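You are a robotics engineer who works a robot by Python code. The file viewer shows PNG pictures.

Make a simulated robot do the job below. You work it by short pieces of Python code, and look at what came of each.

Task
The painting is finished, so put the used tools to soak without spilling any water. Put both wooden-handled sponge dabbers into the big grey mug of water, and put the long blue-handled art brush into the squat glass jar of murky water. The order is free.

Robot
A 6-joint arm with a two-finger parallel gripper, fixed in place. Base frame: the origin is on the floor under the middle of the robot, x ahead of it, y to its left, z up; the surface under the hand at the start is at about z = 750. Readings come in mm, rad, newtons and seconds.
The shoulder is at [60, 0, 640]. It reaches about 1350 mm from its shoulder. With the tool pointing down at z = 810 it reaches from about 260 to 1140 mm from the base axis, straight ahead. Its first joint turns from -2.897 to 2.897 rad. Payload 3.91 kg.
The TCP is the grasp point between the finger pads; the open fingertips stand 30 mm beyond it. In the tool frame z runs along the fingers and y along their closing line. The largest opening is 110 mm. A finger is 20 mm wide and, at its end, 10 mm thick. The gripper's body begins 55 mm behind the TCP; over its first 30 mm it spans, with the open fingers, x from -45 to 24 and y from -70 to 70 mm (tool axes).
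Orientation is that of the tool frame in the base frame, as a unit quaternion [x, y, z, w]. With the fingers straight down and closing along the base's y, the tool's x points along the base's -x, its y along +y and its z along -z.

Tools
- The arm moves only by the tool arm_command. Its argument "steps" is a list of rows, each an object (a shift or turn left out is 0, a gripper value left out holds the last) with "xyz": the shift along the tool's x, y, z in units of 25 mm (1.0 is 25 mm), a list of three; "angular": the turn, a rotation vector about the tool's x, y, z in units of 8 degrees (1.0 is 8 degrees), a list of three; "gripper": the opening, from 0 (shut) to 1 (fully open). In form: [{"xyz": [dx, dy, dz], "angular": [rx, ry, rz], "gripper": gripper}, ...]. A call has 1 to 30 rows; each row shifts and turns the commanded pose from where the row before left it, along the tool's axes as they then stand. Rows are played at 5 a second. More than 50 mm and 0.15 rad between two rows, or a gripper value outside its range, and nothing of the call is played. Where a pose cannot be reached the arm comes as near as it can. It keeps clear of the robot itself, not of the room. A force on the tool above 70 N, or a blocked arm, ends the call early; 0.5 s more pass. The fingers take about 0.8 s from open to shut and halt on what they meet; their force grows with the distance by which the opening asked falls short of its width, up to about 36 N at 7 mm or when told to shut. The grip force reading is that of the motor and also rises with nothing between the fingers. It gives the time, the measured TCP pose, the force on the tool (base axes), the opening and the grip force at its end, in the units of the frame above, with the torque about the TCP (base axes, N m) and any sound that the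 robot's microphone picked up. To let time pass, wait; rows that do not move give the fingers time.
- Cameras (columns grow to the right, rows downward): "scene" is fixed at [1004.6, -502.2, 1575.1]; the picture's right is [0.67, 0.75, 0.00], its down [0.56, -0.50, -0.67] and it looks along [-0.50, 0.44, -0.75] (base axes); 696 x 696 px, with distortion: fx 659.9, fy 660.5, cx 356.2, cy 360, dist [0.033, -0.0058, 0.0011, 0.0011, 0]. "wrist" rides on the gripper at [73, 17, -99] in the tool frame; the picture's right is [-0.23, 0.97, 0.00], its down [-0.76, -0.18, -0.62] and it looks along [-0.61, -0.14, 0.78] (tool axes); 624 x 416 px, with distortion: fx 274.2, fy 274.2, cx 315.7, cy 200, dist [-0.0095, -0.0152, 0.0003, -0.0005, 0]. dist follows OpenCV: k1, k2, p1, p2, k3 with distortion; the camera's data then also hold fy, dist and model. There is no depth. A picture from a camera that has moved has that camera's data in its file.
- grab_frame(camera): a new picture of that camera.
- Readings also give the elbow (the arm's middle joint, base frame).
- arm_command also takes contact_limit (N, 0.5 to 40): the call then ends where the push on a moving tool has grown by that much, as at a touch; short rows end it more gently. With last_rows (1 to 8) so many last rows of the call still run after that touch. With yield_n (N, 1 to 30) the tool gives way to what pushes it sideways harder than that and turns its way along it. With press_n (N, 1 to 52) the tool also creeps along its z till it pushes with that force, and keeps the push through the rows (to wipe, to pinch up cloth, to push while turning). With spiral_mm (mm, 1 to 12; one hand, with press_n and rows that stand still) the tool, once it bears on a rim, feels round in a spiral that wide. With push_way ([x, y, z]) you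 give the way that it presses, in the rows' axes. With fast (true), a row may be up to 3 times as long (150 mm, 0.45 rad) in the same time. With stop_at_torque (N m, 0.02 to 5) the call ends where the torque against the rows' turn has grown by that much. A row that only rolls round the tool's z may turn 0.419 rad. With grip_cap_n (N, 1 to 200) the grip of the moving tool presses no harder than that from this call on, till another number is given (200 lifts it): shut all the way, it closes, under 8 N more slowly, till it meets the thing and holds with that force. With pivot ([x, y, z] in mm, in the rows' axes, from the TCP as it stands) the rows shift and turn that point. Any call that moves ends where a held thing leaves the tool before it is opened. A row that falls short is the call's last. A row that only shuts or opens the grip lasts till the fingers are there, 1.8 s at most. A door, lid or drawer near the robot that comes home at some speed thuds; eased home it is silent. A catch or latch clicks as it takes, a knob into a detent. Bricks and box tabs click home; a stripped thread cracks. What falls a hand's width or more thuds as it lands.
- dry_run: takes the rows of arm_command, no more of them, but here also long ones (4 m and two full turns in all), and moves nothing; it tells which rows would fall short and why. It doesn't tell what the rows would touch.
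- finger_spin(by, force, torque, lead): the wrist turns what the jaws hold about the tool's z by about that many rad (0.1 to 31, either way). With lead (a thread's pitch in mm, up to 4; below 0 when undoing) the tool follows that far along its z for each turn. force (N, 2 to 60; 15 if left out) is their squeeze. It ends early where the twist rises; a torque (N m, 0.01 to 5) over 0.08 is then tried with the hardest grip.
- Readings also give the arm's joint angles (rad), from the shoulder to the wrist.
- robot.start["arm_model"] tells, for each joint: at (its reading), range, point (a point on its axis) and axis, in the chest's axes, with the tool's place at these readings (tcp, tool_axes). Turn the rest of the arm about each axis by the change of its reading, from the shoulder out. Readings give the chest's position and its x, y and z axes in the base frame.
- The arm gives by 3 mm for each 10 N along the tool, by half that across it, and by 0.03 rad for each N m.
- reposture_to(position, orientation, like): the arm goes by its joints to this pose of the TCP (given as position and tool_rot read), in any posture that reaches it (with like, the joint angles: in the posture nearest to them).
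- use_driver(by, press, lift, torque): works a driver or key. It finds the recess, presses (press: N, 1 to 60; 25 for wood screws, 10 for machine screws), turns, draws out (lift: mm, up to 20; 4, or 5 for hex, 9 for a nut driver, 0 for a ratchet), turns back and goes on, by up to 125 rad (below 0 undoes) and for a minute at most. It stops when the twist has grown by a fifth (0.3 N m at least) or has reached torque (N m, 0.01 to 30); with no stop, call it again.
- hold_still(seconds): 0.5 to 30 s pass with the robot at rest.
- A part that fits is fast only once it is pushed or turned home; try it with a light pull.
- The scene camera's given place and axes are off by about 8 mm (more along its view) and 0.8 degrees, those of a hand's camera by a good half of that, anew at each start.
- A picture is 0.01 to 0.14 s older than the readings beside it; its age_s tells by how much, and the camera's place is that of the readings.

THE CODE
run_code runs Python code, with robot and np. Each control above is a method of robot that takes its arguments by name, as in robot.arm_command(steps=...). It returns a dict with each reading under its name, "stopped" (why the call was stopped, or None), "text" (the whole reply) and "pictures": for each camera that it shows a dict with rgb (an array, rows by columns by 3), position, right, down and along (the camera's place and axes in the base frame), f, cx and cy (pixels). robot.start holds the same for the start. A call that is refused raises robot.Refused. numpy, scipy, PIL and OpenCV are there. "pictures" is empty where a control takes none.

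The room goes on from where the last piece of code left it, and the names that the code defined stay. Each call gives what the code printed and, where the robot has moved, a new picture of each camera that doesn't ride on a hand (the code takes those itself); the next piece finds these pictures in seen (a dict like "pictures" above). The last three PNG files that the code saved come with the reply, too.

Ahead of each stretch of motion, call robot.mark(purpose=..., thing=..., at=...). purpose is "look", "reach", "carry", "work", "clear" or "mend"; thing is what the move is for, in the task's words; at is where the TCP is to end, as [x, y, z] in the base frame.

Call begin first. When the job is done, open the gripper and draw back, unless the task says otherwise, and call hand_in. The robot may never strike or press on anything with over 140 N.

Request:
begin()

```text
The code runs in /workdir/runs/start0.
time: 0.0
position: [618.9, 333.4, 1142.0]
tool_rot: [0.0, 1.0, -0.001, -0.001]
force: [1.3, 0.3, 0.3]
moment: [0.02, 0.0, 0.02]
width: 110.0
finger_force: 0.0
joint angles: [-0.538, 0.11, 0.0, 1.318, -0.002, 1.714, 0.538]
elbow: [153.1, 53.5, 1221.8]
chest position: [62.6, -0.0, 639.3]
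chest axes: [[1.0, -0.0002, -0.0032], [0.0002, 1.0, -0.0013], [0.0032, 0.0013, 1.0]]
at 0 s; pictures: scene
```

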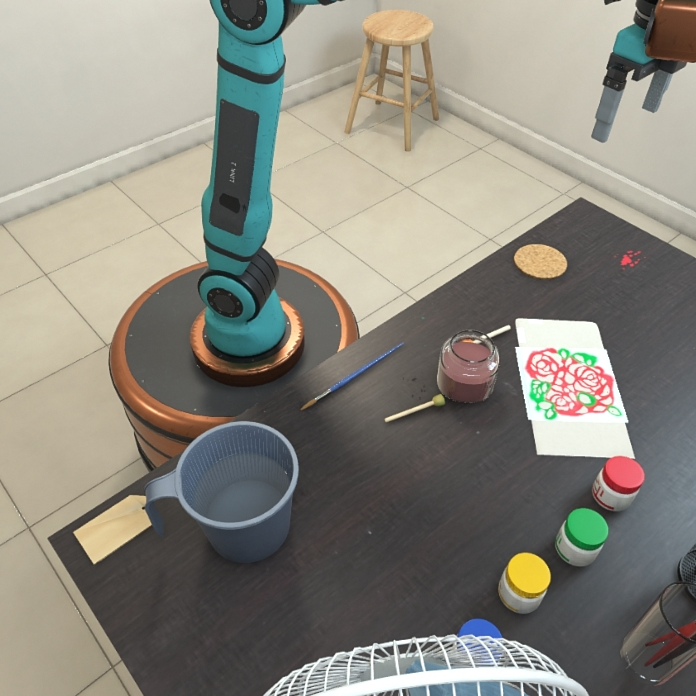

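```python
import cv2, json
from PIL import Image
print(robot.start.keys())
print(robot.start['arm_model'])
s=robot.grab_frame(camera='scene'); w=robot.grab_frame(camera='wrist')
print(s['text']); print(w['text'])
S0=s['pictures']['scene']; W0=w['pictures']['wrist']
print({k:v for k,v in S0.items() if k!='rgb'}); print({k:v for k,v in W0.items() if k!='rgb'})
def save(pic,name,box=None,sc=2):
    im=pic['rgb'] if isinstance(pic,dict) else pic
    if box: im=im[box[1]:box[3],box[0]:box[2]]
    im=cv2.resize(np.ascontiguousarray(im),None,fx=sc,fy=sc,interpolation=cv2.INTER_CUBIC)
    Image.fromarray(im).save(name)
save(W0,'w0.png',sc=2)
save(S0,'s0a.png',(280,300,540,450),4)
save(S0,'s0b.png',(130,400,330,580),5)
```

```text
dict_keys(['stopped', 'text', 'time', 'position', 'tool_rot', 'force', 'moment', 'width', 'finger_force', 'joint angles', 'elbow', 'chest position', 'chest axes', 'pictures', 'arm_model'])
{'at': [-0.53774, 0.10926, 0.0, 1.31703, -0.00087, 1.71322, 0.53791], 'range': [[-2.86234, 2.86234], [-1.46608, 2.05949], [0.0, 0.0], [0.03491, 2.56563], [-2.86234, 2.86234], [-2.00713, 2.00713], [-3.00197, 3.00197]], 'point': [[-1.5, -0.6, -149.3], [-2.0, -0.8, 0.7], [14.1, 8.9, 177.6], [91.1, 55.0, 585.3], [234.0, 140.3, 656.8], [550.1, 328.8, 711.7], [550.4, 329.0, 641.7]], 'axis': [[0.0032, 0.0013, -1.0], [-0.5122, 0.8588, -0.0005], [0.0, 0.0, 0.0], [-0.5122, 0.8588, -0.0005], [0.8494, 0.5067, 0.1473], [-0.5121, 0.8589, -0.0014], [0.0053, 0.0016, -1.0]], 'slides': [False, False, False, False, False, False, False], 'tcp': [551.2, 329.2, 506.7], 'tool_axes': [[-1.0, 0.0003, -0.0053], [0.0003, 1.0, 0.0016], [0.0053, 0.0016, -1.0]]}
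taken
taken
{'position': array([1004.6, -502.2, 1575.1]), 'right': array([0.665 , 0.7468, 0.    ]), 'down': array([ 0.5574, -0.4964, -0.6655]), 'along': array([-0.497 ,  0.4426, -0.7464]), 'f': 659.9, 'cx': 356.2, 'cy': 360.0, 'fy': 660.5, 'dist': array([ 0.033 , -0.0058,  0.0011,  0.0011,  0.    ]), 'model': 'radial', 'age_s': 0.037}
{'position': array([ 546.3,  349.6, 1240.8]), 'right': array([2.262e-01, 9.741e-01, 1.000e-04]), 'down': array([ 0.7627, -0.1771,  0.6221]), 'along': array([ 0.6059, -0.1406, -0.783 ]), 'f': 274.2, 'cx': 315.7, 'cy': 200.0, 'fy': 274.2, 'dist': array([-0.0095, -0.0152,  0.0003, -0.0005,  0.    ]), 'model': 'radial', 'age_s': 0.031}
at 0 s; pictures: w0.png, s0a.png, s0b.png
```

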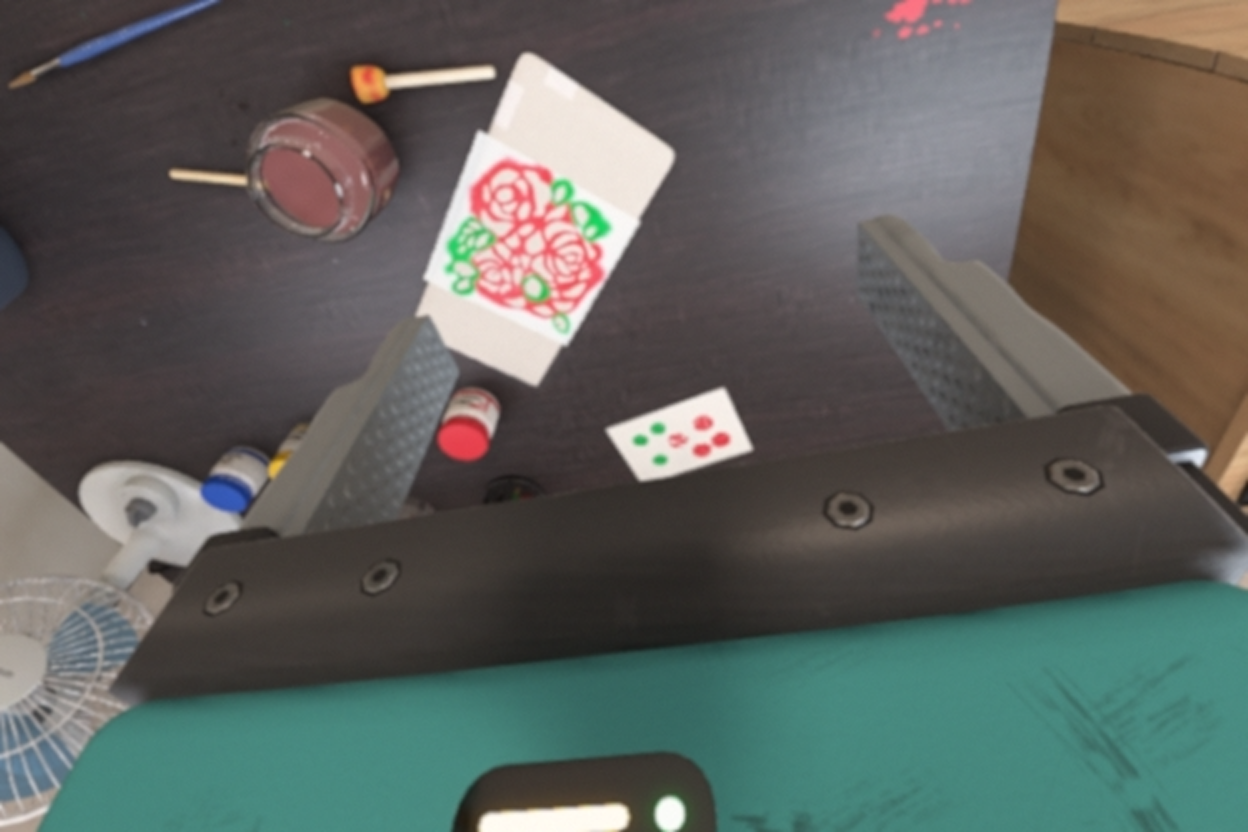

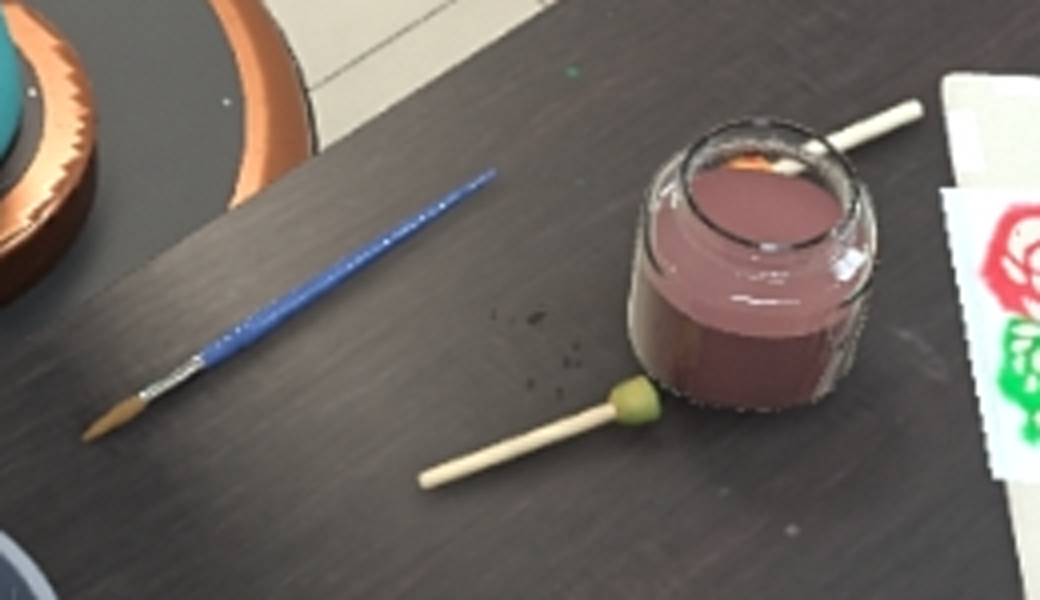

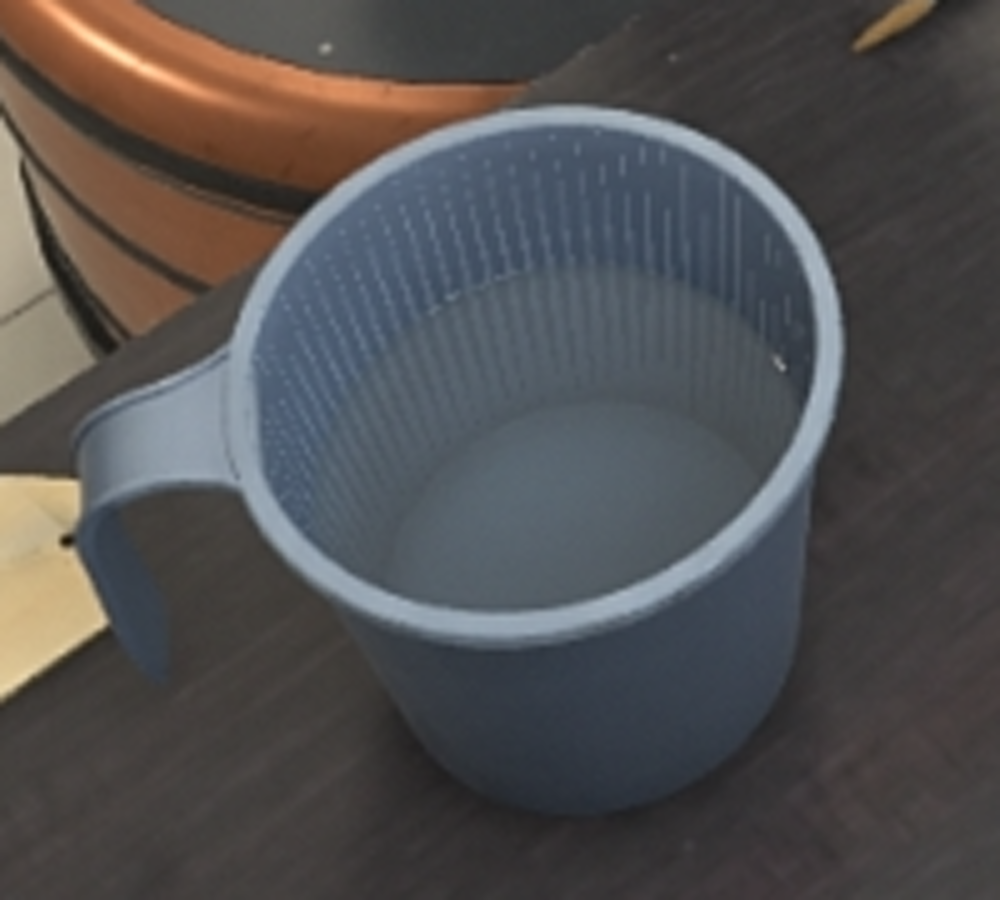

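```python
from scipy.spatial.transform import Rotation as Ro, Slerp
from scipy.optimize import least_squares
np.set_printoptions(precision=3,suppress=True,linewidth=160)
def KD(p): return np.array([[p['f'],0,p['cx']],[0,p.get('fy',p['f']),p['cy']],[0,0,1.]]),np.array(p['dist'],float)
def CR(p):
    M=np.array([p['right'],p['down'],p['along']]).T
    u,_,v=np.linalg.svd(M); return u@v
def ray(p,uv):
    K,D=KD(p); n=cv2.undistortPoints(np.array([[uv]],float),K,D)[0,0]
    d=CR(p)@np.array([n[0],n[1],1.]); return np.array(p['position'],float),d/np.linalg.norm(d)
def onz(p,uv,z):
    o,d=ray(p,uv); return o+d*(z-o[2])/d[2]
def proj(p,X):
    K,D=KD(p); X=np.atleast_2d(np.array(X,float)); Xc=(X-p['position'])@CR(p)
    return cv2.projectPoints(Xc,np.zeros(3),np.zeros(3),K,D)[0][:,0,:]
def tri(obs):
    A=np.zeros((3,3));b=np.zeros(3);rs=[]
    for p,uv in obs:
        o,d=ray(p,uv);M=np.eye(3)-np.outer(d,d);A+=M;b+=M@o;rs.append((o,M))
    X=np.linalg.solve(A,b); return X,[round(float(np.linalg.norm(M@(X-o))),1) for o,M in rs]
def px(u,v,box=(0,0),sc=2): return (box[0]+(u+.5)/sc-.5, box[1]+(v+.5)/sc-.5)
a=lambda u,v:px(u,v,(280,300),4)
pts={'brush tip':(a(84,438),px(10,87)),'ferrule end':(a(203,360),px(60,62)),'green end':(a(420,482),px(170,174)),'orange end':(a(920,108),px(495,72)),
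'card1':((516,319),px(525,52)),'card2':((598,322),px(676,152)),'card3':((634,458),px(538,386)),'st1':((516,347),px(479,130)),'st2':((606,349),px(640,219)),'st3':((627,422),px(567,346)),'redlid':((624,473),px(463,440)),'splat':((627,260),px(908,10))}
for k,(p1,p2) in pts.items():
    print(k,tri([(S0,p1),(W0,p2)]),onz(S0,p1,752),onz(W0,p2,752))
print('brush end',onz(S0,a(496,173),753)); print('green head',onz(S0,a(637,400),760))
print('orange head',onz(W0,px(368,84),762))
save(S0,'s0.png',sc=2)
save(W0,'w0a.png',(0,0,280,140),5)
```

```text
brush tip (array([ 486.49 , -152.018,  763.091]), [3.4, 3.4]) [ 475.528 -147.661  752.   ] [ 488.257 -161.078  752.   ]
ferrule end (array([486.751, -93.087, 763.679]), [2.5, 2.5]) [476.5   -87.489 752.   ] [ 487.597 -102.202  752.   ]
green end (array([585.239, -67.525, 759.795]), [2.6, 2.6]) [578.55 -64.02 752.  ] [588.159 -72.688 752.   ]
orange end (array([581.561, 232.738, 758.586]), [2.0, 2.0]) [576.298 237.8   752.   ] [583.85  232.114 752.   ]
card1 (array([574.769, 258.965, 754.915]), [1.8, 1.8]) [571.596 260.87  752.   ] [576.556 259.288 752.   ]
card2 (array([672.757, 358.095, 755.307]), [0.1, 0.1]) [671.459 361.609 752.   ] [673.57  358.123 752.   ]
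card3 (array([874.432, 163.613, 754.75 ]), [4.5, 4.5]) [870.749 162.195 752.   ] [880.767 164.505 752.   ]
st1 (array([618.115, 204.57 , 756.729]), [1.3, 1.3]) [614.685 208.023 752.   ] [620.012 203.8   752.   ]
st2 (array([720.069, 315.659, 754.771]), [1.5, 1.5]) [717.993 317.195 752.   ] [722.457 316.274 752.   ]
st3 (array([831.079, 211.009, 756.194]), [4.1, 4.1]) [827.251 211.287 752.   ] [837.532 211.726 752.   ]
redlid (array([886.978,  85.166, 812.007]), [2.7, 2.7]) [875.598 129.134 752.   ] [937.765  49.268 752.   ]
splat (array([611.973, 540.762, 755.537]), [0.9, 0.9]) [609.747 544.446 752.   ] [613.155 542.732 752.   ]
brush end [481.806  71.809 753.   ]
green head [610.258  22.664 760.   ]
orange head [567.652 136.223 762.   ]
at 0 s; pictures: s0.png, w0a.png
```

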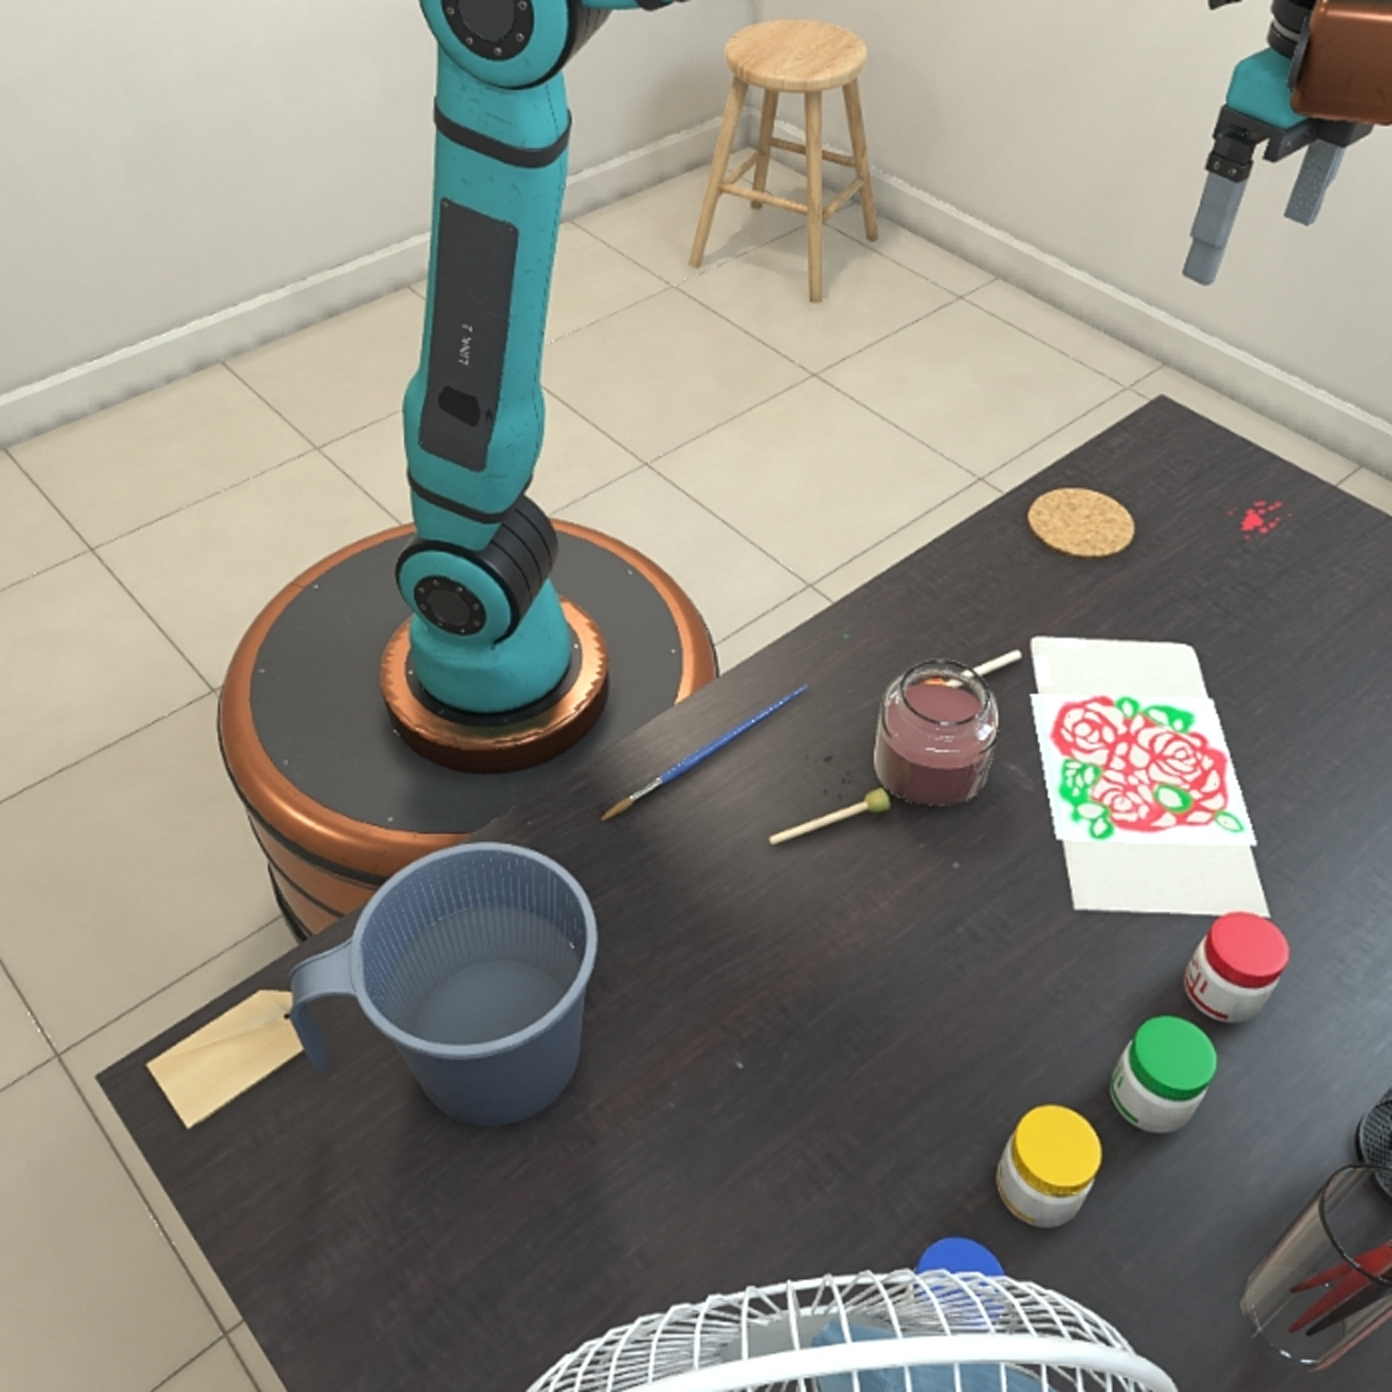

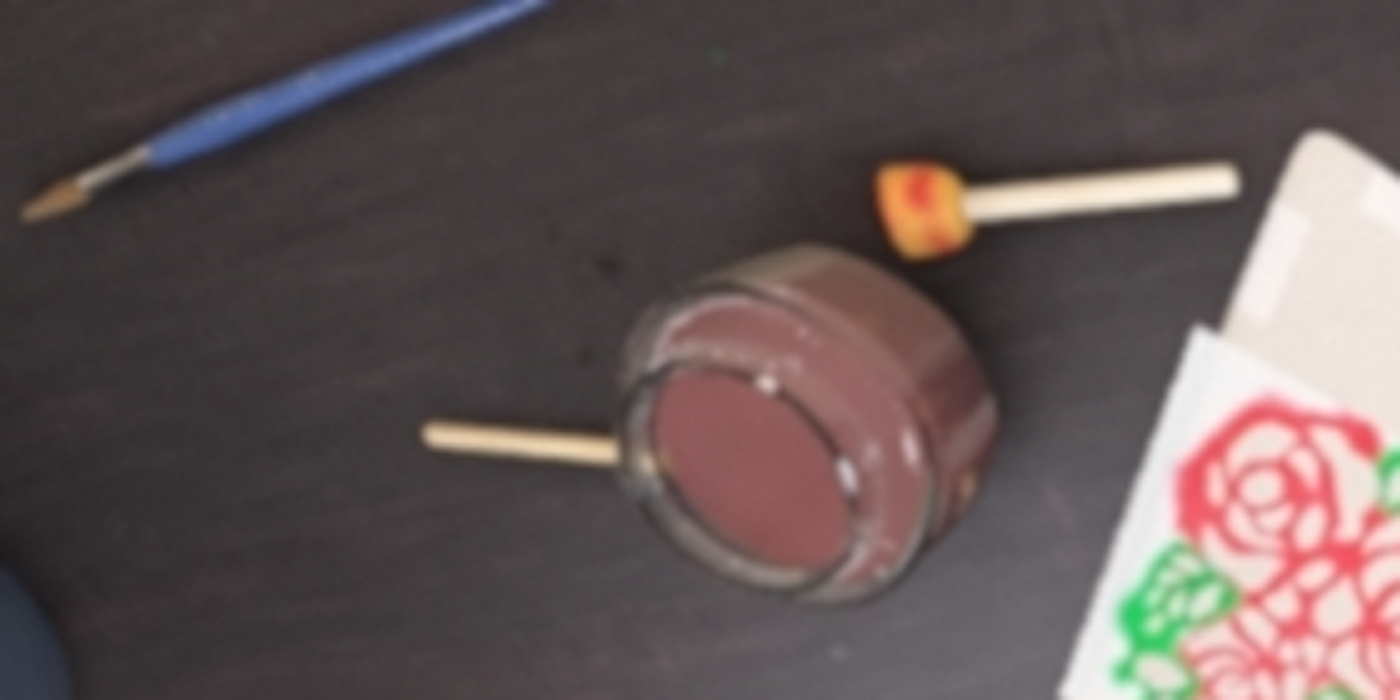

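```python
def circ(P):
    P=np.array(P)[:,:2];A=np.c_[2*P,np.ones(len(P))];s=np.linalg.lstsq(A,(P**2).sum(1),rcond=None)[0]
    r=np.sqrt(s[2]+s[0]**2+s[1]**2);return np.array([s[0],s[1],r,np.std(np.linalg.norm(P-s[:2],axis=1))])
jarS=[a(*q) for q in [(682,178),(860,192),(765,118),(775,249),(705,135),(835,145),(712,228),(835,232)]]
jarW=[px(*q,sc=5) for q in [(620,440),(645,380),(700,360),(770,385),(825,435),(853,490),(850,555),(790,597),(690,560),(640,505)]]
for z in (820,830,840,850,860):
    print(z,circ([onz(S0,q,z) for q in jarS]),circ([onz(W0,q,z) for q in jarW]))
jb=[a(*q) for q in [(632,335),(660,380),(700,403),(760,411),(810,402),(845,372)]]
print('jar base',circ([onz(S0,q,755) for q in jb]))
jw=[a(*q) for q in [(645,275),(680,315),(720,331),(770,335),(820,322),(860,285)]]
for z in (790,800,810,820): print('water',z,circ([onz(S0,q,z) for q in jw]))
b=lambda u,v:px(u,v,(130,400),5)
mugO=[b(*q) for q in [(570,103),(700,130),(800,215),(843,350),(810,480),(700,585),(500,648),(350,605),(250,500),(228,380),(300,222),(430,133)]]
mugI=[b(*q) for q in [(570,125),(690,152),(780,228),(817,345),(785,465),(690,555),(510,612),(370,580),(275,490),(250,380),(320,230),(440,150)]]
mugB=[b(*q) for q in [(440,755),(500,797),(580,815),(680,795),(750,742),(790,675)]]
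print('mug base',circ([onz(S0,q,752) for q in mugB]))
for z in (860,880,890,900,910,920): print(z,circ([onz(S0,q,z) for q in mugO]),circ([onz(S0,q,z) for q in mugI]))
mugW=[b(*q) for q in [(320,430),(380,345),(450,296),(520,270),(600,262),(700,288),(780,362)]]
for z in (800,820,840,860): print('mw',z,circ([onz(S0,q,z) for q in mugW]))
mugF=[b(*q) for q in [(395,550),(420,485),(490,428),(590,400),(680,415),(750,475)]]
for z in (752,756,760): print('mf',z,circ([onz(S0,q,z) for q in mugF]))
# finger check
p0=np.array(robot.start['position']);R0=Ro.from_quat(robot.start['tool_rot'])
for sy in (-1,1):
  for sx in (-1,1):
    for yy in (55,65):
      X=p0+R0.apply([sx*10,sy*yy,30]);print(sy,sx,yy,proj(S0,X),proj(W0,X))
save(S0,'s0c.png',(560,0,696,160),6)
```

```text
820 [599.037 101.472  34.542   0.35 ] [618.641  71.072  34.605   0.623]
830 [604.408  93.477  34.085   0.345] [616.922  77.691  33.782   0.608]
840 [609.779  85.483  33.627   0.341] [615.203  84.31   32.96    0.593]
850 [615.15   77.488  33.17    0.336] [613.484  90.929  32.138   0.579]
860 [620.521  69.494  32.712   0.331] [611.765  97.548  31.315   0.564]
jar base [608.916  86.026  45.533   0.457]
water 790 [601.401  91.963  45.075   0.575]
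water 800 [606.536  84.395  44.501   0.568]
water 810 [611.672  76.827  43.927   0.56 ]
water 820 [616.808  69.259  43.353   0.553]
mug base [ 585.685 -322.139   53.542    0.317]
860 [ 568.534 -314.66    78.004    1.068] [ 567.61  -314.643   70.969    0.588]
880 [ 580.73  -319.905   75.822    1.038] [ 579.831 -319.888   68.985    0.572]
890 [ 586.828 -322.527   74.731    1.023] [ 585.942 -322.511   67.992    0.563]
900 [ 592.926 -325.15    73.64     1.008] [ 592.053 -325.134   67.       0.555]
910 [ 599.024 -327.773   72.55     0.993] [ 598.164 -327.757   66.007    0.547]
920 [ 605.122 -330.395   71.459    0.979] [ 604.275 -330.38    65.015    0.539]
mw 800 [ 564.642 -315.577   66.229    0.157]
mw 820 [ 575.994 -320.392   64.52     0.153]
mw 840 [ 587.346 -325.208   62.811    0.149]
mw 860 [ 598.699 -330.023   61.102    0.145]
mf 752 [ 565.044 -315.935   52.472    0.58 ]
mf 756 [ 567.18  -316.841   52.217    0.577]
mf 760 [ 569.317 -317.746   51.962    0.574]
-1 -1 55 [[608.755 141.148]] [[229.211 192.362]]
-1 -1 65 [[604.287 143.853]] [[213.539 195.445]]
-1 1 55 [[595.89  135.275]] [[213.876 163.703]]
-1 1 65 [[591.413 137.92 ]] [[197.115 167.318]]
1 -1 55 [[655.254 112.993]] [[421.655 154.705]]
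1 -1 65 [[659.255 110.571]] [[441.011 150.943]]
1 1 55 [[642.508 107.729]] [[421.916 119.439]]
1 1 65 [[646.521 105.357]] [[443.002 115.028]]
at 0 s; pictures: s0c.png
```

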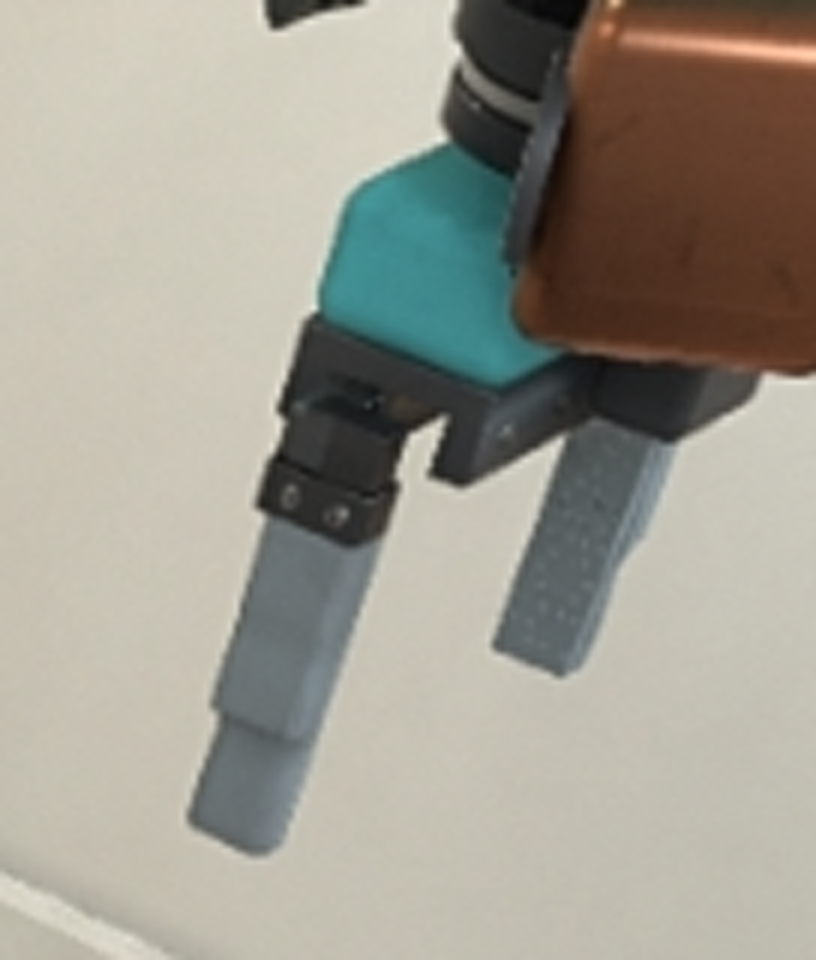

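```python
Z=np.array([0,0,1.])
st={'p':np.array(robot.start['position'],float),'R':Ro.from_quat(robot.start['tool_rot']),'g':1.0}
def unit(v): v=np.array(v,float); return v/np.linalg.norm(v)
def frame(d,al,side):
    # d: level direction to the head; al: lean of fingers toward head (deg); side=-1: camera on the handle's side
    d=unit([d[0],d[1],0]);al=np.radians(al)
    z=np.sin(al)*d-np.cos(al)*Z; x=side*(np.cos(al)*d+np.sin(al)*Z)
    return Ro.from_matrix(np.array([x,np.cross(z,x),z]).T)
def rows_of(poses):
    p,R=st['p'],st['R'];rows=[]
    for q,Q,g in poses:
        r={'xyz':(R.inv().apply(q-p)/25).tolist(),'angular':((R.inv()*Q).as_rotvec()/np.radians(8)).tolist()}
        if g is not None: r['gripper']=float(g)
        rows.append(r);p,R=q,Q
    return rows
def ease(n,ra=.25,rb=.25):
    t=(np.arange(2000)+.5)/2000; v=np.minimum(1,np.minimum(t/ra,(1-t)/rb)); s=np.r_[0,np.cumsum(v)];s/=s[-1]
    return np.interp(np.arange(1,n+1)/n,np.linspace(0,1,2001),s)
from scipy.interpolate import PchipInterpolator
def plan(wps,g=None,vmax=42,wmax=.13,gspan=(0,1),ra=.25,rb=.25):
    P=np.array([st['p']]+[np.array(w[0],float) for w in wps]);Rs=[st['R']]+[w[1] for w in wps]
    V=np.array([(Rs[0].inv()*r).as_rotvec() for r in Rs])
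    c=np.maximum(np.linalg.norm(np.diff(P,axis=0),axis=1)/vmax,np.linalg.norm(np.diff(V,axis=0),axis=1)/wmax)
    u=np.r_[0,np.cumsum(c+1e-6)];fP=PchipInterpolator(u,P);fV=PchipInterpolator(u,V)
    uu=np.linspace(0,u[-1],600)
    cc=np.r_[0,np.cumsum(np.maximum(np.linalg.norm(np.diff(fP(uu),axis=0),axis=1)/vmax,np.linalg.norm(np.diff(fV(uu),axis=0),axis=1)/wmax)+1e-9)]
    n=max(2,int(np.ceil(cc[-1]/(1-ra/2-rb/2))));out=[]
    for s in ease(n,ra,rb):
        t=np.interp(s*cc[-1],cc,uu)
        gg=None if g is None else st['g']+(g-st['g'])*float(np.clip((s-gspan[0])/(gspan[1]-gspan[0]),0,1))
        out.append((fP(t),Rs[0]*Ro.from_rotvec(fV(t)),gg))
    return out
def run(poses,**kw):
    r=robot.arm_command(steps=rows_of(poses),**kw)
    st['p']=np.array(r['position'],float);st['R']=Ro.from_quat(r['tool_rot'])
    for q in poses:
        if q[2] is not None: st['g']=q[2]
    print(r['text']);print('err',st['p']-poses[-1][0],np.degrees((poses[-1][1].inv()*st['R']).as_rotvec()))
    return r
def shot(c): return robot.grab_frame(camera=c)['pictures'][c]
print('fan base',onz(W0,px(150,510),760))
for z in (1000,1050,1100,1150,1200): print(z,onz(S0,(430,640),z),onz(S0,(280,685),z),onz(W0,px(10,670),z))
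dO=unit([-15.8,-96.8,0]);RO=frame(dO,30,-1)
gO=np.array([578,215.7,0])-9*dO+Z*(751+32)
preO=gO+Z*60-15*dO
pl=plan([(preO,RO)],g=40/110,rb=.35)
print(len(pl),preO,robot.dry_run(steps=rows_of(pl))['text'])
```

```text
fan base [ 955.193 -417.284  760.   ]
1000 [ 898.807 -324.838 1000.   ] [ 842.643 -440.495 1000.   ] [ 930.826 -390.205 1000.   ]
1050 [ 908.004 -340.258 1050.   ] [ 856.723 -445.86  1050.   ] [ 850.983 -236.591 1050.   ]
1100 [ 917.202 -355.678 1100.   ] [ 870.804 -451.225 1100.   ] [ 771.139  -82.977 1100.   ]
1150 [ 926.4   -371.098 1150.   ] [ 884.885 -456.589 1150.   ] [ 691.296   70.637 1150.   ]
1200 [ 935.598 -386.518 1200.   ] [ 898.966 -461.954 1200.   ] [ 611.452  224.251 1200.   ]
20 [581.866 239.387 843.   ] every row is in reach
at 0 s; pictures: scene
```

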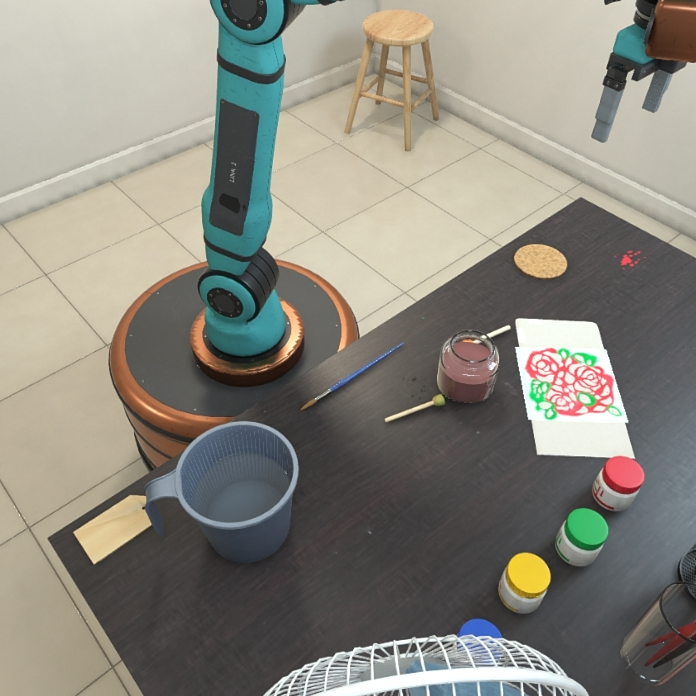

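```python
robot.mark(purpose='reach',thing='orange-headed sponge dabber',at=gO.round(1).tolist())
r=run(pl)
W1=shot('wrist');S1=shot('scene');P1=(st['p'].copy(),st['R'])
save(W1,'w1.png');save(S1,'s1.png',(400,130,696,430),4)
```

```text
time: 5.2
position: [579.9, 237.8, 843.1]
tool_rot: [0.735, 0.627, -0.195, 0.169]
force: [0.5, -0.1, 0.6]
moment: [-0.02, 0.0, 0.03]
width: 40.0
finger_force: 0.0
joint angles: [-0.564, 0.124, 0.0, 1.902, -0.387, 1.482, 2.402]
elbow: [159.7, 64.1, 1221.7]
joints allow a turn about the tool's z of: [0.524, -5.411]
chest position: [62.6, -0.0, 639.3]
chest axes: [[1.0, 0.0, -0.0031], [0.0, 1.0, -0.0013], [0.0031, 0.0013, 1.0]]
err [-1.966 -1.587  0.1  ] [-0.325  0.092 -0.116]
at 5 s; pictures: scene, w1.png, s1.png
```

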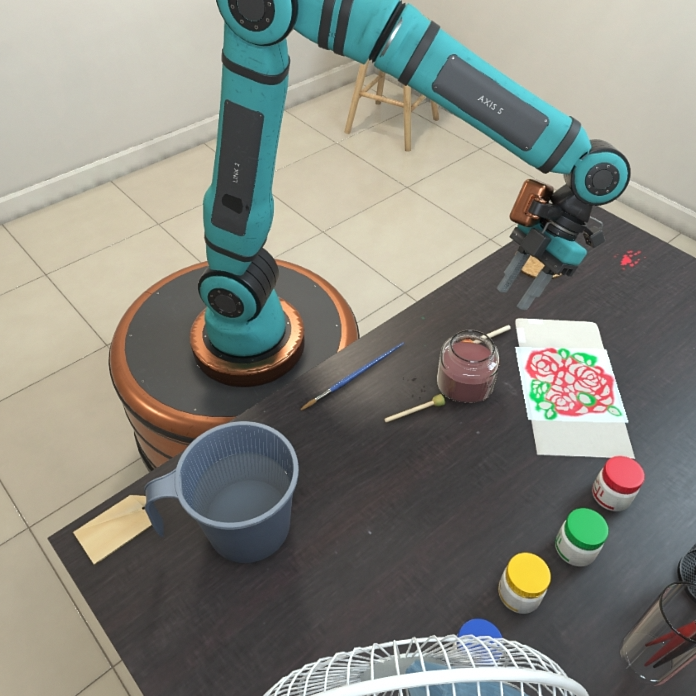

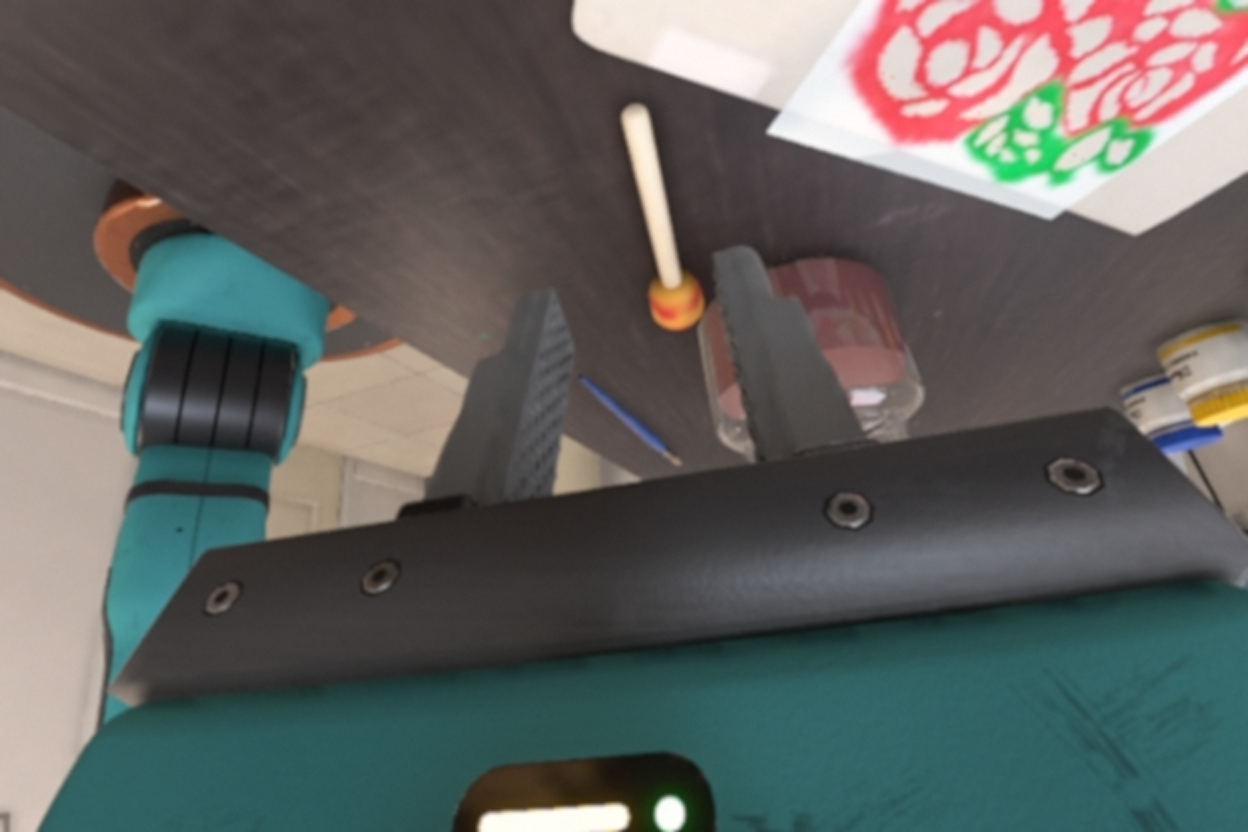

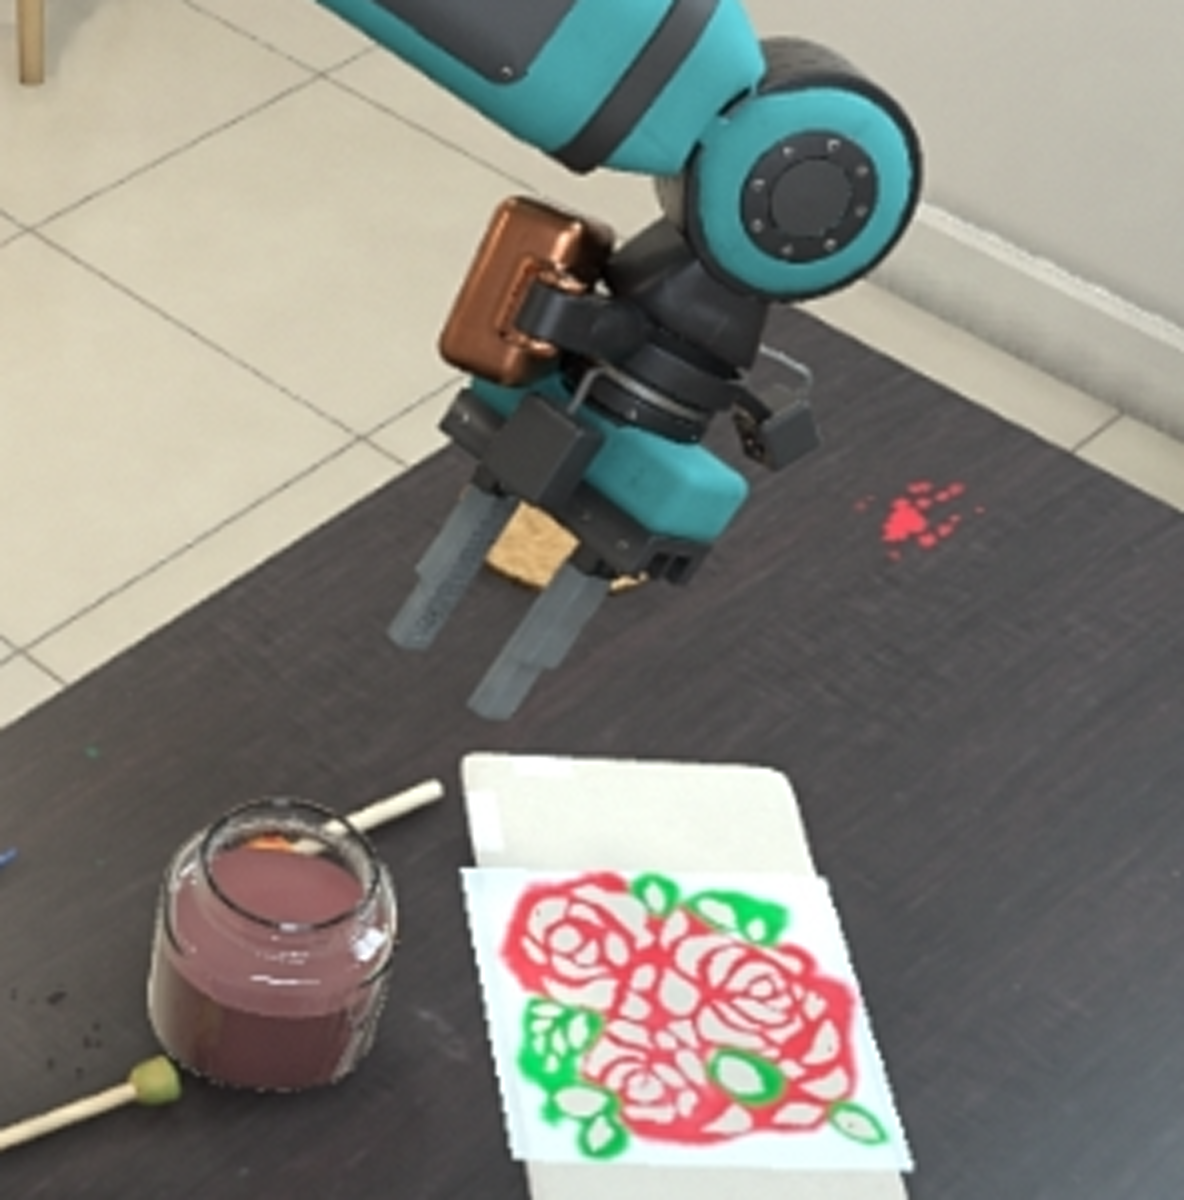

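```python
def tiles(items,name,h=12,sc=10,cols=5):
    ims=[]
    for lab,p,uv in items:
        M=np.array([[sc,0,(h-uv[0])*sc],[0,sc,(h-uv[1])*sc]],float)
        t=cv2.warpAffine(np.ascontiguousarray(p['rgb']),M,(2*h*sc,2*h*sc),flags=cv2.INTER_CUBIC)
        cv2.drawMarker(t,(h*sc,h*sc),(0,255,255),cv2.MARKER_CROSS,14,1);cv2.putText(t,lab,(3,14),0,.5,(255,0,255),1)
        t[:1]=0;t[:,:1]=0;ims.append(t)
    while len(ims)%cols: ims.append(np.zeros_like(ims[0]))
    Image.fromarray(np.vstack([np.hstack(ims[i:i+cols]) for i in range(0,len(ims),cols)])).save(name)
c=lambda u,v:px(u,v,(400,130),4)
OBS={'st1':[(S0,c(460,868)),(W0,px(1197,324,sc=5)),(W1,px(766,132))],
'st4':[(S0,c(512,1157)),(W0,px(423,279)),(W1,px(1051,220))],
'card4':[(S0,(537.5,455)),(W1,px(1137,236))],
'gdot':[(S0,a(573,71)),(W0,px(718,56,sc=5)),(W1,px(484,313))],
'wdot':[(S0,a(792,530)),(W0,px(838,652,sc=5)),(W1,px(1014,335))],
'wdot2':[(S0,px(739,1064)),(W0,px(143,322))],
'st2':[(S0,c(826,877)),(W0,px(640,219))],
'st3':[(S0,c(913,1170)),(W0,px(567,346))],
'card3':[(S0,px(1269,916)),(W0,px(538,386))],
'splat':[(S0,c(905,522)),(W0,px(908,10))],
'oend':[(S0,a(920,108)),(W0,px(1240,180,sc=5)),(W1,px(635,113))],
'btip':[(S0,a(84,438)),(W0,px(20,217,sc=5)),(W1,px(683,465))],
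'bend':[(S0,a(496,173)),(W1,px(582,379))],
'gend':[(S0,a(420,482)),(W0,px(422,434,sc=5))]}
nm=lambda p:[k for k,v in globals().items() if v is p and k[0] in 'SW'][0]
tiles([(k+' '+nm(p),p,uv) for k,v in OBS.items() for p,uv in v],'t.png',h=10,sc=10,cols=7)
for k,v in OBS.items(): print(k,tri(v))
```

```text
st1 (array([619.844, 204.534, 755.371]), [5.4, 0.9, 6.3])
st4 (array([730.086, 101.573, 756.271]), [5.8, 0.8, 5.8])
card4 (array([779.563,  62.621, 753.742]), [5.4, 5.4])
gdot (array([490.347, 124.977, 762.98 ]), [19.6, 35.2, 31.1])
wdot (array([705.653,  27.251, 767.722]), [15.4, 15.4, 26.9])
wdot2 (array([ 704.591, -207.772,  754.791]), [3.1, 3.1])
st2 (array([720.063, 315.726, 755.028]), [1.5, 1.5])
st3 (array([831.657, 211.295, 756.198]), [3.5, 3.5])
card3 (array([874.361, 163.827, 755.111]), [4.3, 4.3])
splat (array([611.214, 540.226, 755.208]), [1.8, 1.8])
oend (array([584.677, 232.737, 757.462]), [5.1, 1.8, 6.2])
btip (array([ 489.938, -153.728,  761.682]), [6.9, 1.8, 8.1])
bend (array([490.55 ,  67.21 , 755.614]), [6.0, 6.0])
gend (array([584.842, -67.821, 760.092]), [2.1, 2.1])
at 5 s; pictures: t.png
```

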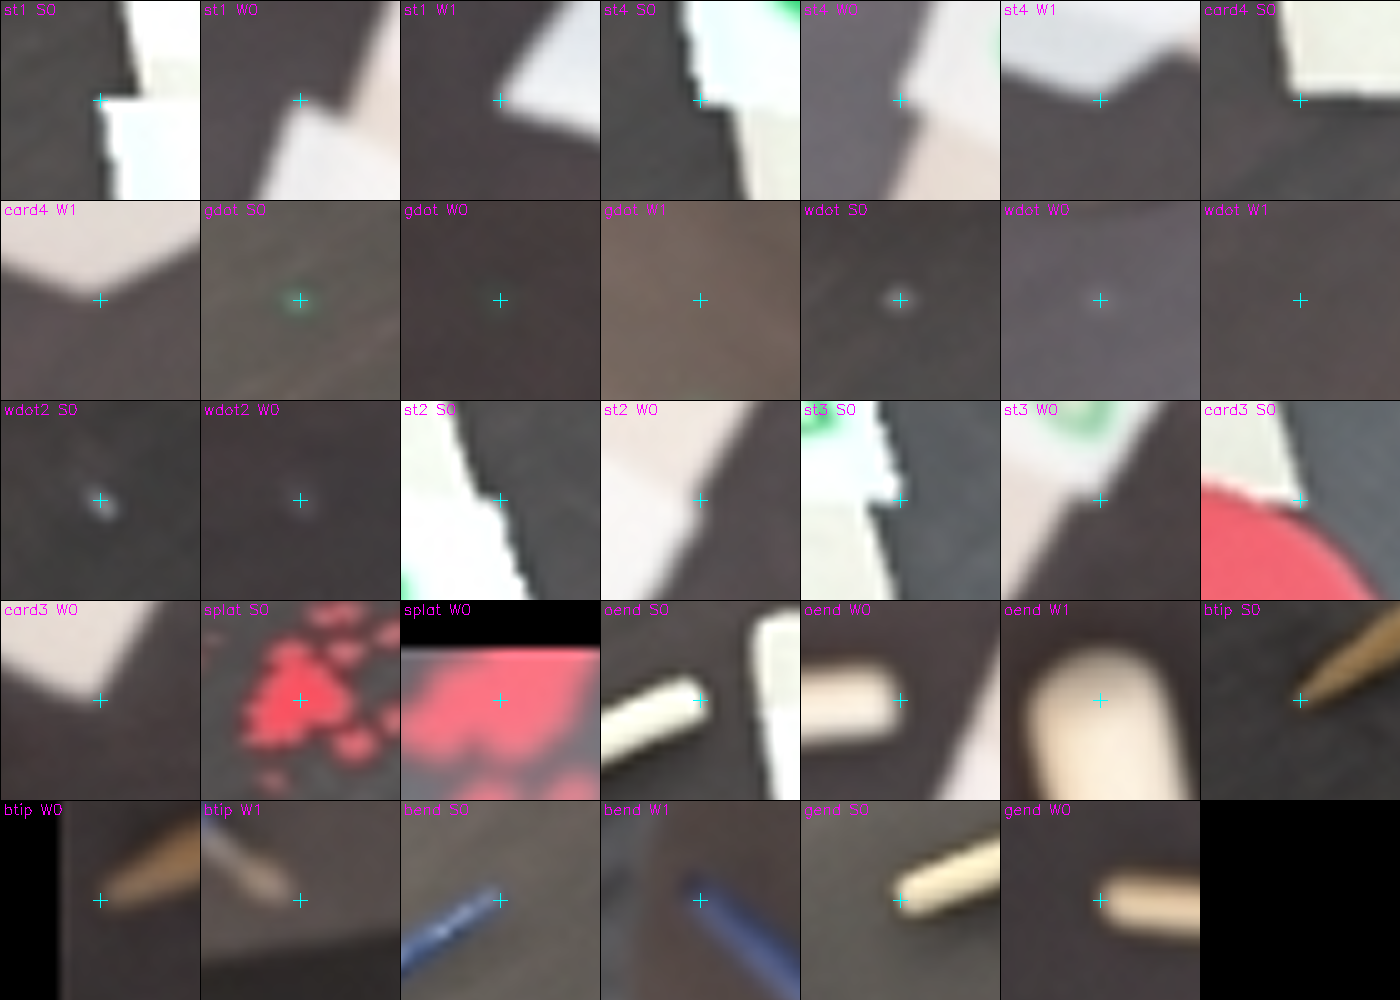

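```python
P0=(p0,R0)
W0['pose']=P0;W1['pose']=P1
def nudge(k,i,du,dv):
    p,uv=OBS[k][i];OBS[k][i]=(p,(uv[0]+du,uv[1]+dv))
OBS['gdot']=OBS['gdot'][:2];OBS['wdot']=OBS['wdot'][:2]
OBS['wdot2'].append((W1,px(1014,335))) if False else None
nudge('card4',0,-.8,-.8);nudge('card4',1,-.7,0);nudge('st2',1,.5,.8);nudge('card3',0,.5,.3);nudge('card3',1,-.3,.6);nudge('btip',2,-1,0);nudge('btip',1,.2,-.2);nudge('bend',1,-.6,-1.3);nudge('bend',0,-.3,-.5);nudge('oend',2,-.5,-.8);nudge('st1',1,-.5,-.2);nudge('st4',1,-.4,.2);nudge('wdot2',0,.1,.3);nudge('wdot2',1,.2,.2);nudge('st3',0,.2,.3)
# finger corners: (picture, pose, tool point, pixel)
cc=lambda u,v:px(u,v,(560,0),6)
FO=[(W0,P0,(10,-55,30),px(430,316)),(W0,P0,(-10,-55,30),px(460,372)),(W0,P0,(10,55,30),px(858,222)),(W0,P0,(-10,55,30),px(858,291)),
(W1,P1,(10,-20,30),px(554,288)),(W1,P1,(-10,-20,30),px(576,349)),(W1,P1,(10,20,30),px(712,252)),
(S0,P0,(10,-65,30),cc(186,823)),(S0,P0,(-10,-65,30),cc(265,859)),(S0,P0,(10,55,30),cc(491,648)),(S0,P0,(-10,55,30),cc(565,678)),
(S1,P1,(-10,-30,30),c(387,634)),(S1,P1,(-10,20,30),c(467,706))]
tiles([(str(t),p,uv) for p,P,t,uv in FO],'t.png',h=12,sc=10,cols=5)
FLAT={'gdot':0,'wdot':0,'wdot2':0,'splat':0,'card3':.7,'card4':.7,'st1':1.2,'st2':1.2,'st3':1.2,'st4':1.2}
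CAL=np.zeros(12)
def fix(p,cal=None):
    cal=CAL if cal is None else cal
    q=dict(p);M=CR(p)
    if 'pose' in p:
        q['position']=p['position']+M@cal[6:9];M=M@Ro.from_rotvec(np.radians(cal[9:12])).as_matrix()
    else:
        q['position']=p['position']+M@cal[0:3];M=M@Ro.from_rotvec(np.radians(cal[3:6])).as_matrix()
    q['right'],q['down'],q['along']=M.T;return q
TZ=[750,10]
def BA():
    global CAL,PT,tz
    keys=list(OBS);x0=np.r_[CAL,752,0,np.concatenate([tri(OBS[k])[0] for k in keys])]
    def res(x):
        cal=x[:12];r=list(cal/np.array([5,5,9,.5,.5,.5,3,3,4,.35,.35,.35]))+[(x[12]-TZ[0])/TZ[1],x[13]/.7]
        for i,k in enumerate(keys):
            X=x[14+3*i:17+3*i]
            for p,uv in OBS[k]: r+=list((proj(fix(p,cal),X)[0]-uv)/(.7 if 'pose' in p else .5))
            if k in FLAT: r.append((X[2]-x[12]-FLAT[k])/.7)
        for p,P,t,uv in FO: r+=list((proj(fix(p,cal),P[0]+P[1].apply(np.array(t)+[0,0,x[13]]))[0]-uv)/.9)
        return np.array(r)
    s=least_squares(res,x0,loss='soft_l1');CAL=s.x[:12];tz=s.x[12]
    PT={k:s.x[14+3*i:17+3*i] for i,k in enumerate(keys)}
    sd=np.sqrt(np.diag(np.linalg.inv(s.jac.T@s.jac)))
    print('cal',CAL,'table',tz,sd[12],'tip',s.x[13],'rms',np.sqrt(np.mean(s.fun**2)),np.abs(s.fun).max())
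    for i,k in enumerate(keys): print(k,PT[k],sd[14+3*i:17+3*i].round(1),[np.round(proj(fix(p),PT[k])[0]-uv,1).tolist() for p,uv in OBS[k]])
    print([np.round(proj(fix(p),P[0]+P[1].apply(t))[0]-uv,1).tolist() for p,P,t,uv in FO])
OBS['oneck']=[(W0,px(968,205,sc=5)),(W1,px(672,280))]
BA()
```

```text
cal [ -4.389   0.098 -18.685  -0.577   0.101  -0.416  -1.379   3.94    3.301   0.135  -0.313  -0.051] table 750.9344354315378 1.3273195827868867 tip -0.12511676907538166 rms 4.491223953149057 47.358883175899564
st1 [622.044 198.616 752.036] [0.5 1.2 1.3] [[0.0, 0.0], [0.4, 0.2], [-0.1, 0.2]]
st4 [734.072  93.822 752.745] [0.9 1.7 1.3] [[-0.1, 0.3], [0.4, -0.3], [-0.1, -0.1]]
card4 [783.464  54.072 751.449] [1.  1.9 1.3] [[-0.0, -0.1], [0.1, 0.1]]
gdot [510.205  91.576 751.188] [11.5  8.2  1.5] [[1.1, 23.7], [-0.5, -6.5]]
wdot [698.476  18.346 750.69 ] [1.1 1.9 1.5] [[0.0, -0.2], [-0.2, 0.3]]
wdot2 [ 711.72  -218.632  750.694] [1.8 2.5 1.5] [[0.1, -0.1], [-0.3, 0.4]]
st2 [727.3   311.85  752.037] [0.9 1.4 1.5] [[-0.1, -0.1], [0.1, 0.3]]
st3 [839.685 206.566 752.139] [1.  1.8 1.5] [[0.0, 0.0], [-0.0, -0.0]]
card3 [883.139 158.088 751.74 ] [1.2 2.  1.5] [[0.1, 0.1], [-0.2, -0.5]]
splat [616.481 537.815 750.962] [1.4 1.3 1.5] [[0.1, 0.0], [-0.1, -0.1]]
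oend [586.204 227.385 754.572] [0.5 1.1 1.5] [[-0.1, -0.3], [-0.8, 0.1], [0.1, -0.2]]
btip [ 488.964 -162.625  757.441] [1.7 2.3 1.5] [[-0.1, -0.0], [0.2, -0.2], [0.3, 0.2]]
bend [489.198  62.505 750.971] [1.3 1.6 1.4] [[0.1, 0.2], [-0.2, 0.2]]
gend [589.704 -76.602 754.963] [1.4 2.1 1.9] [[-0.3, -0.1], [0.4, 0.3]]
oneck [572.366 145.552 760.002] [0.7 1.9 1.7] [[-0.0, 0.0], [-0.0, -0.0]]
[[1.2, -1.6], [1.7, 0.2], [0.4, -0.9], [-0.3, 1.5], [-0.4, -0.6], [-0.2, 0.4], [-2.9, 0.8], [0.3, 0.1], [-0.4, 0.1], [0.0, -0.4], [0.1, -0.0], [-0.8, 0.4], [-1.1, -0.3]]
at 5 s; pictures: t.png
```

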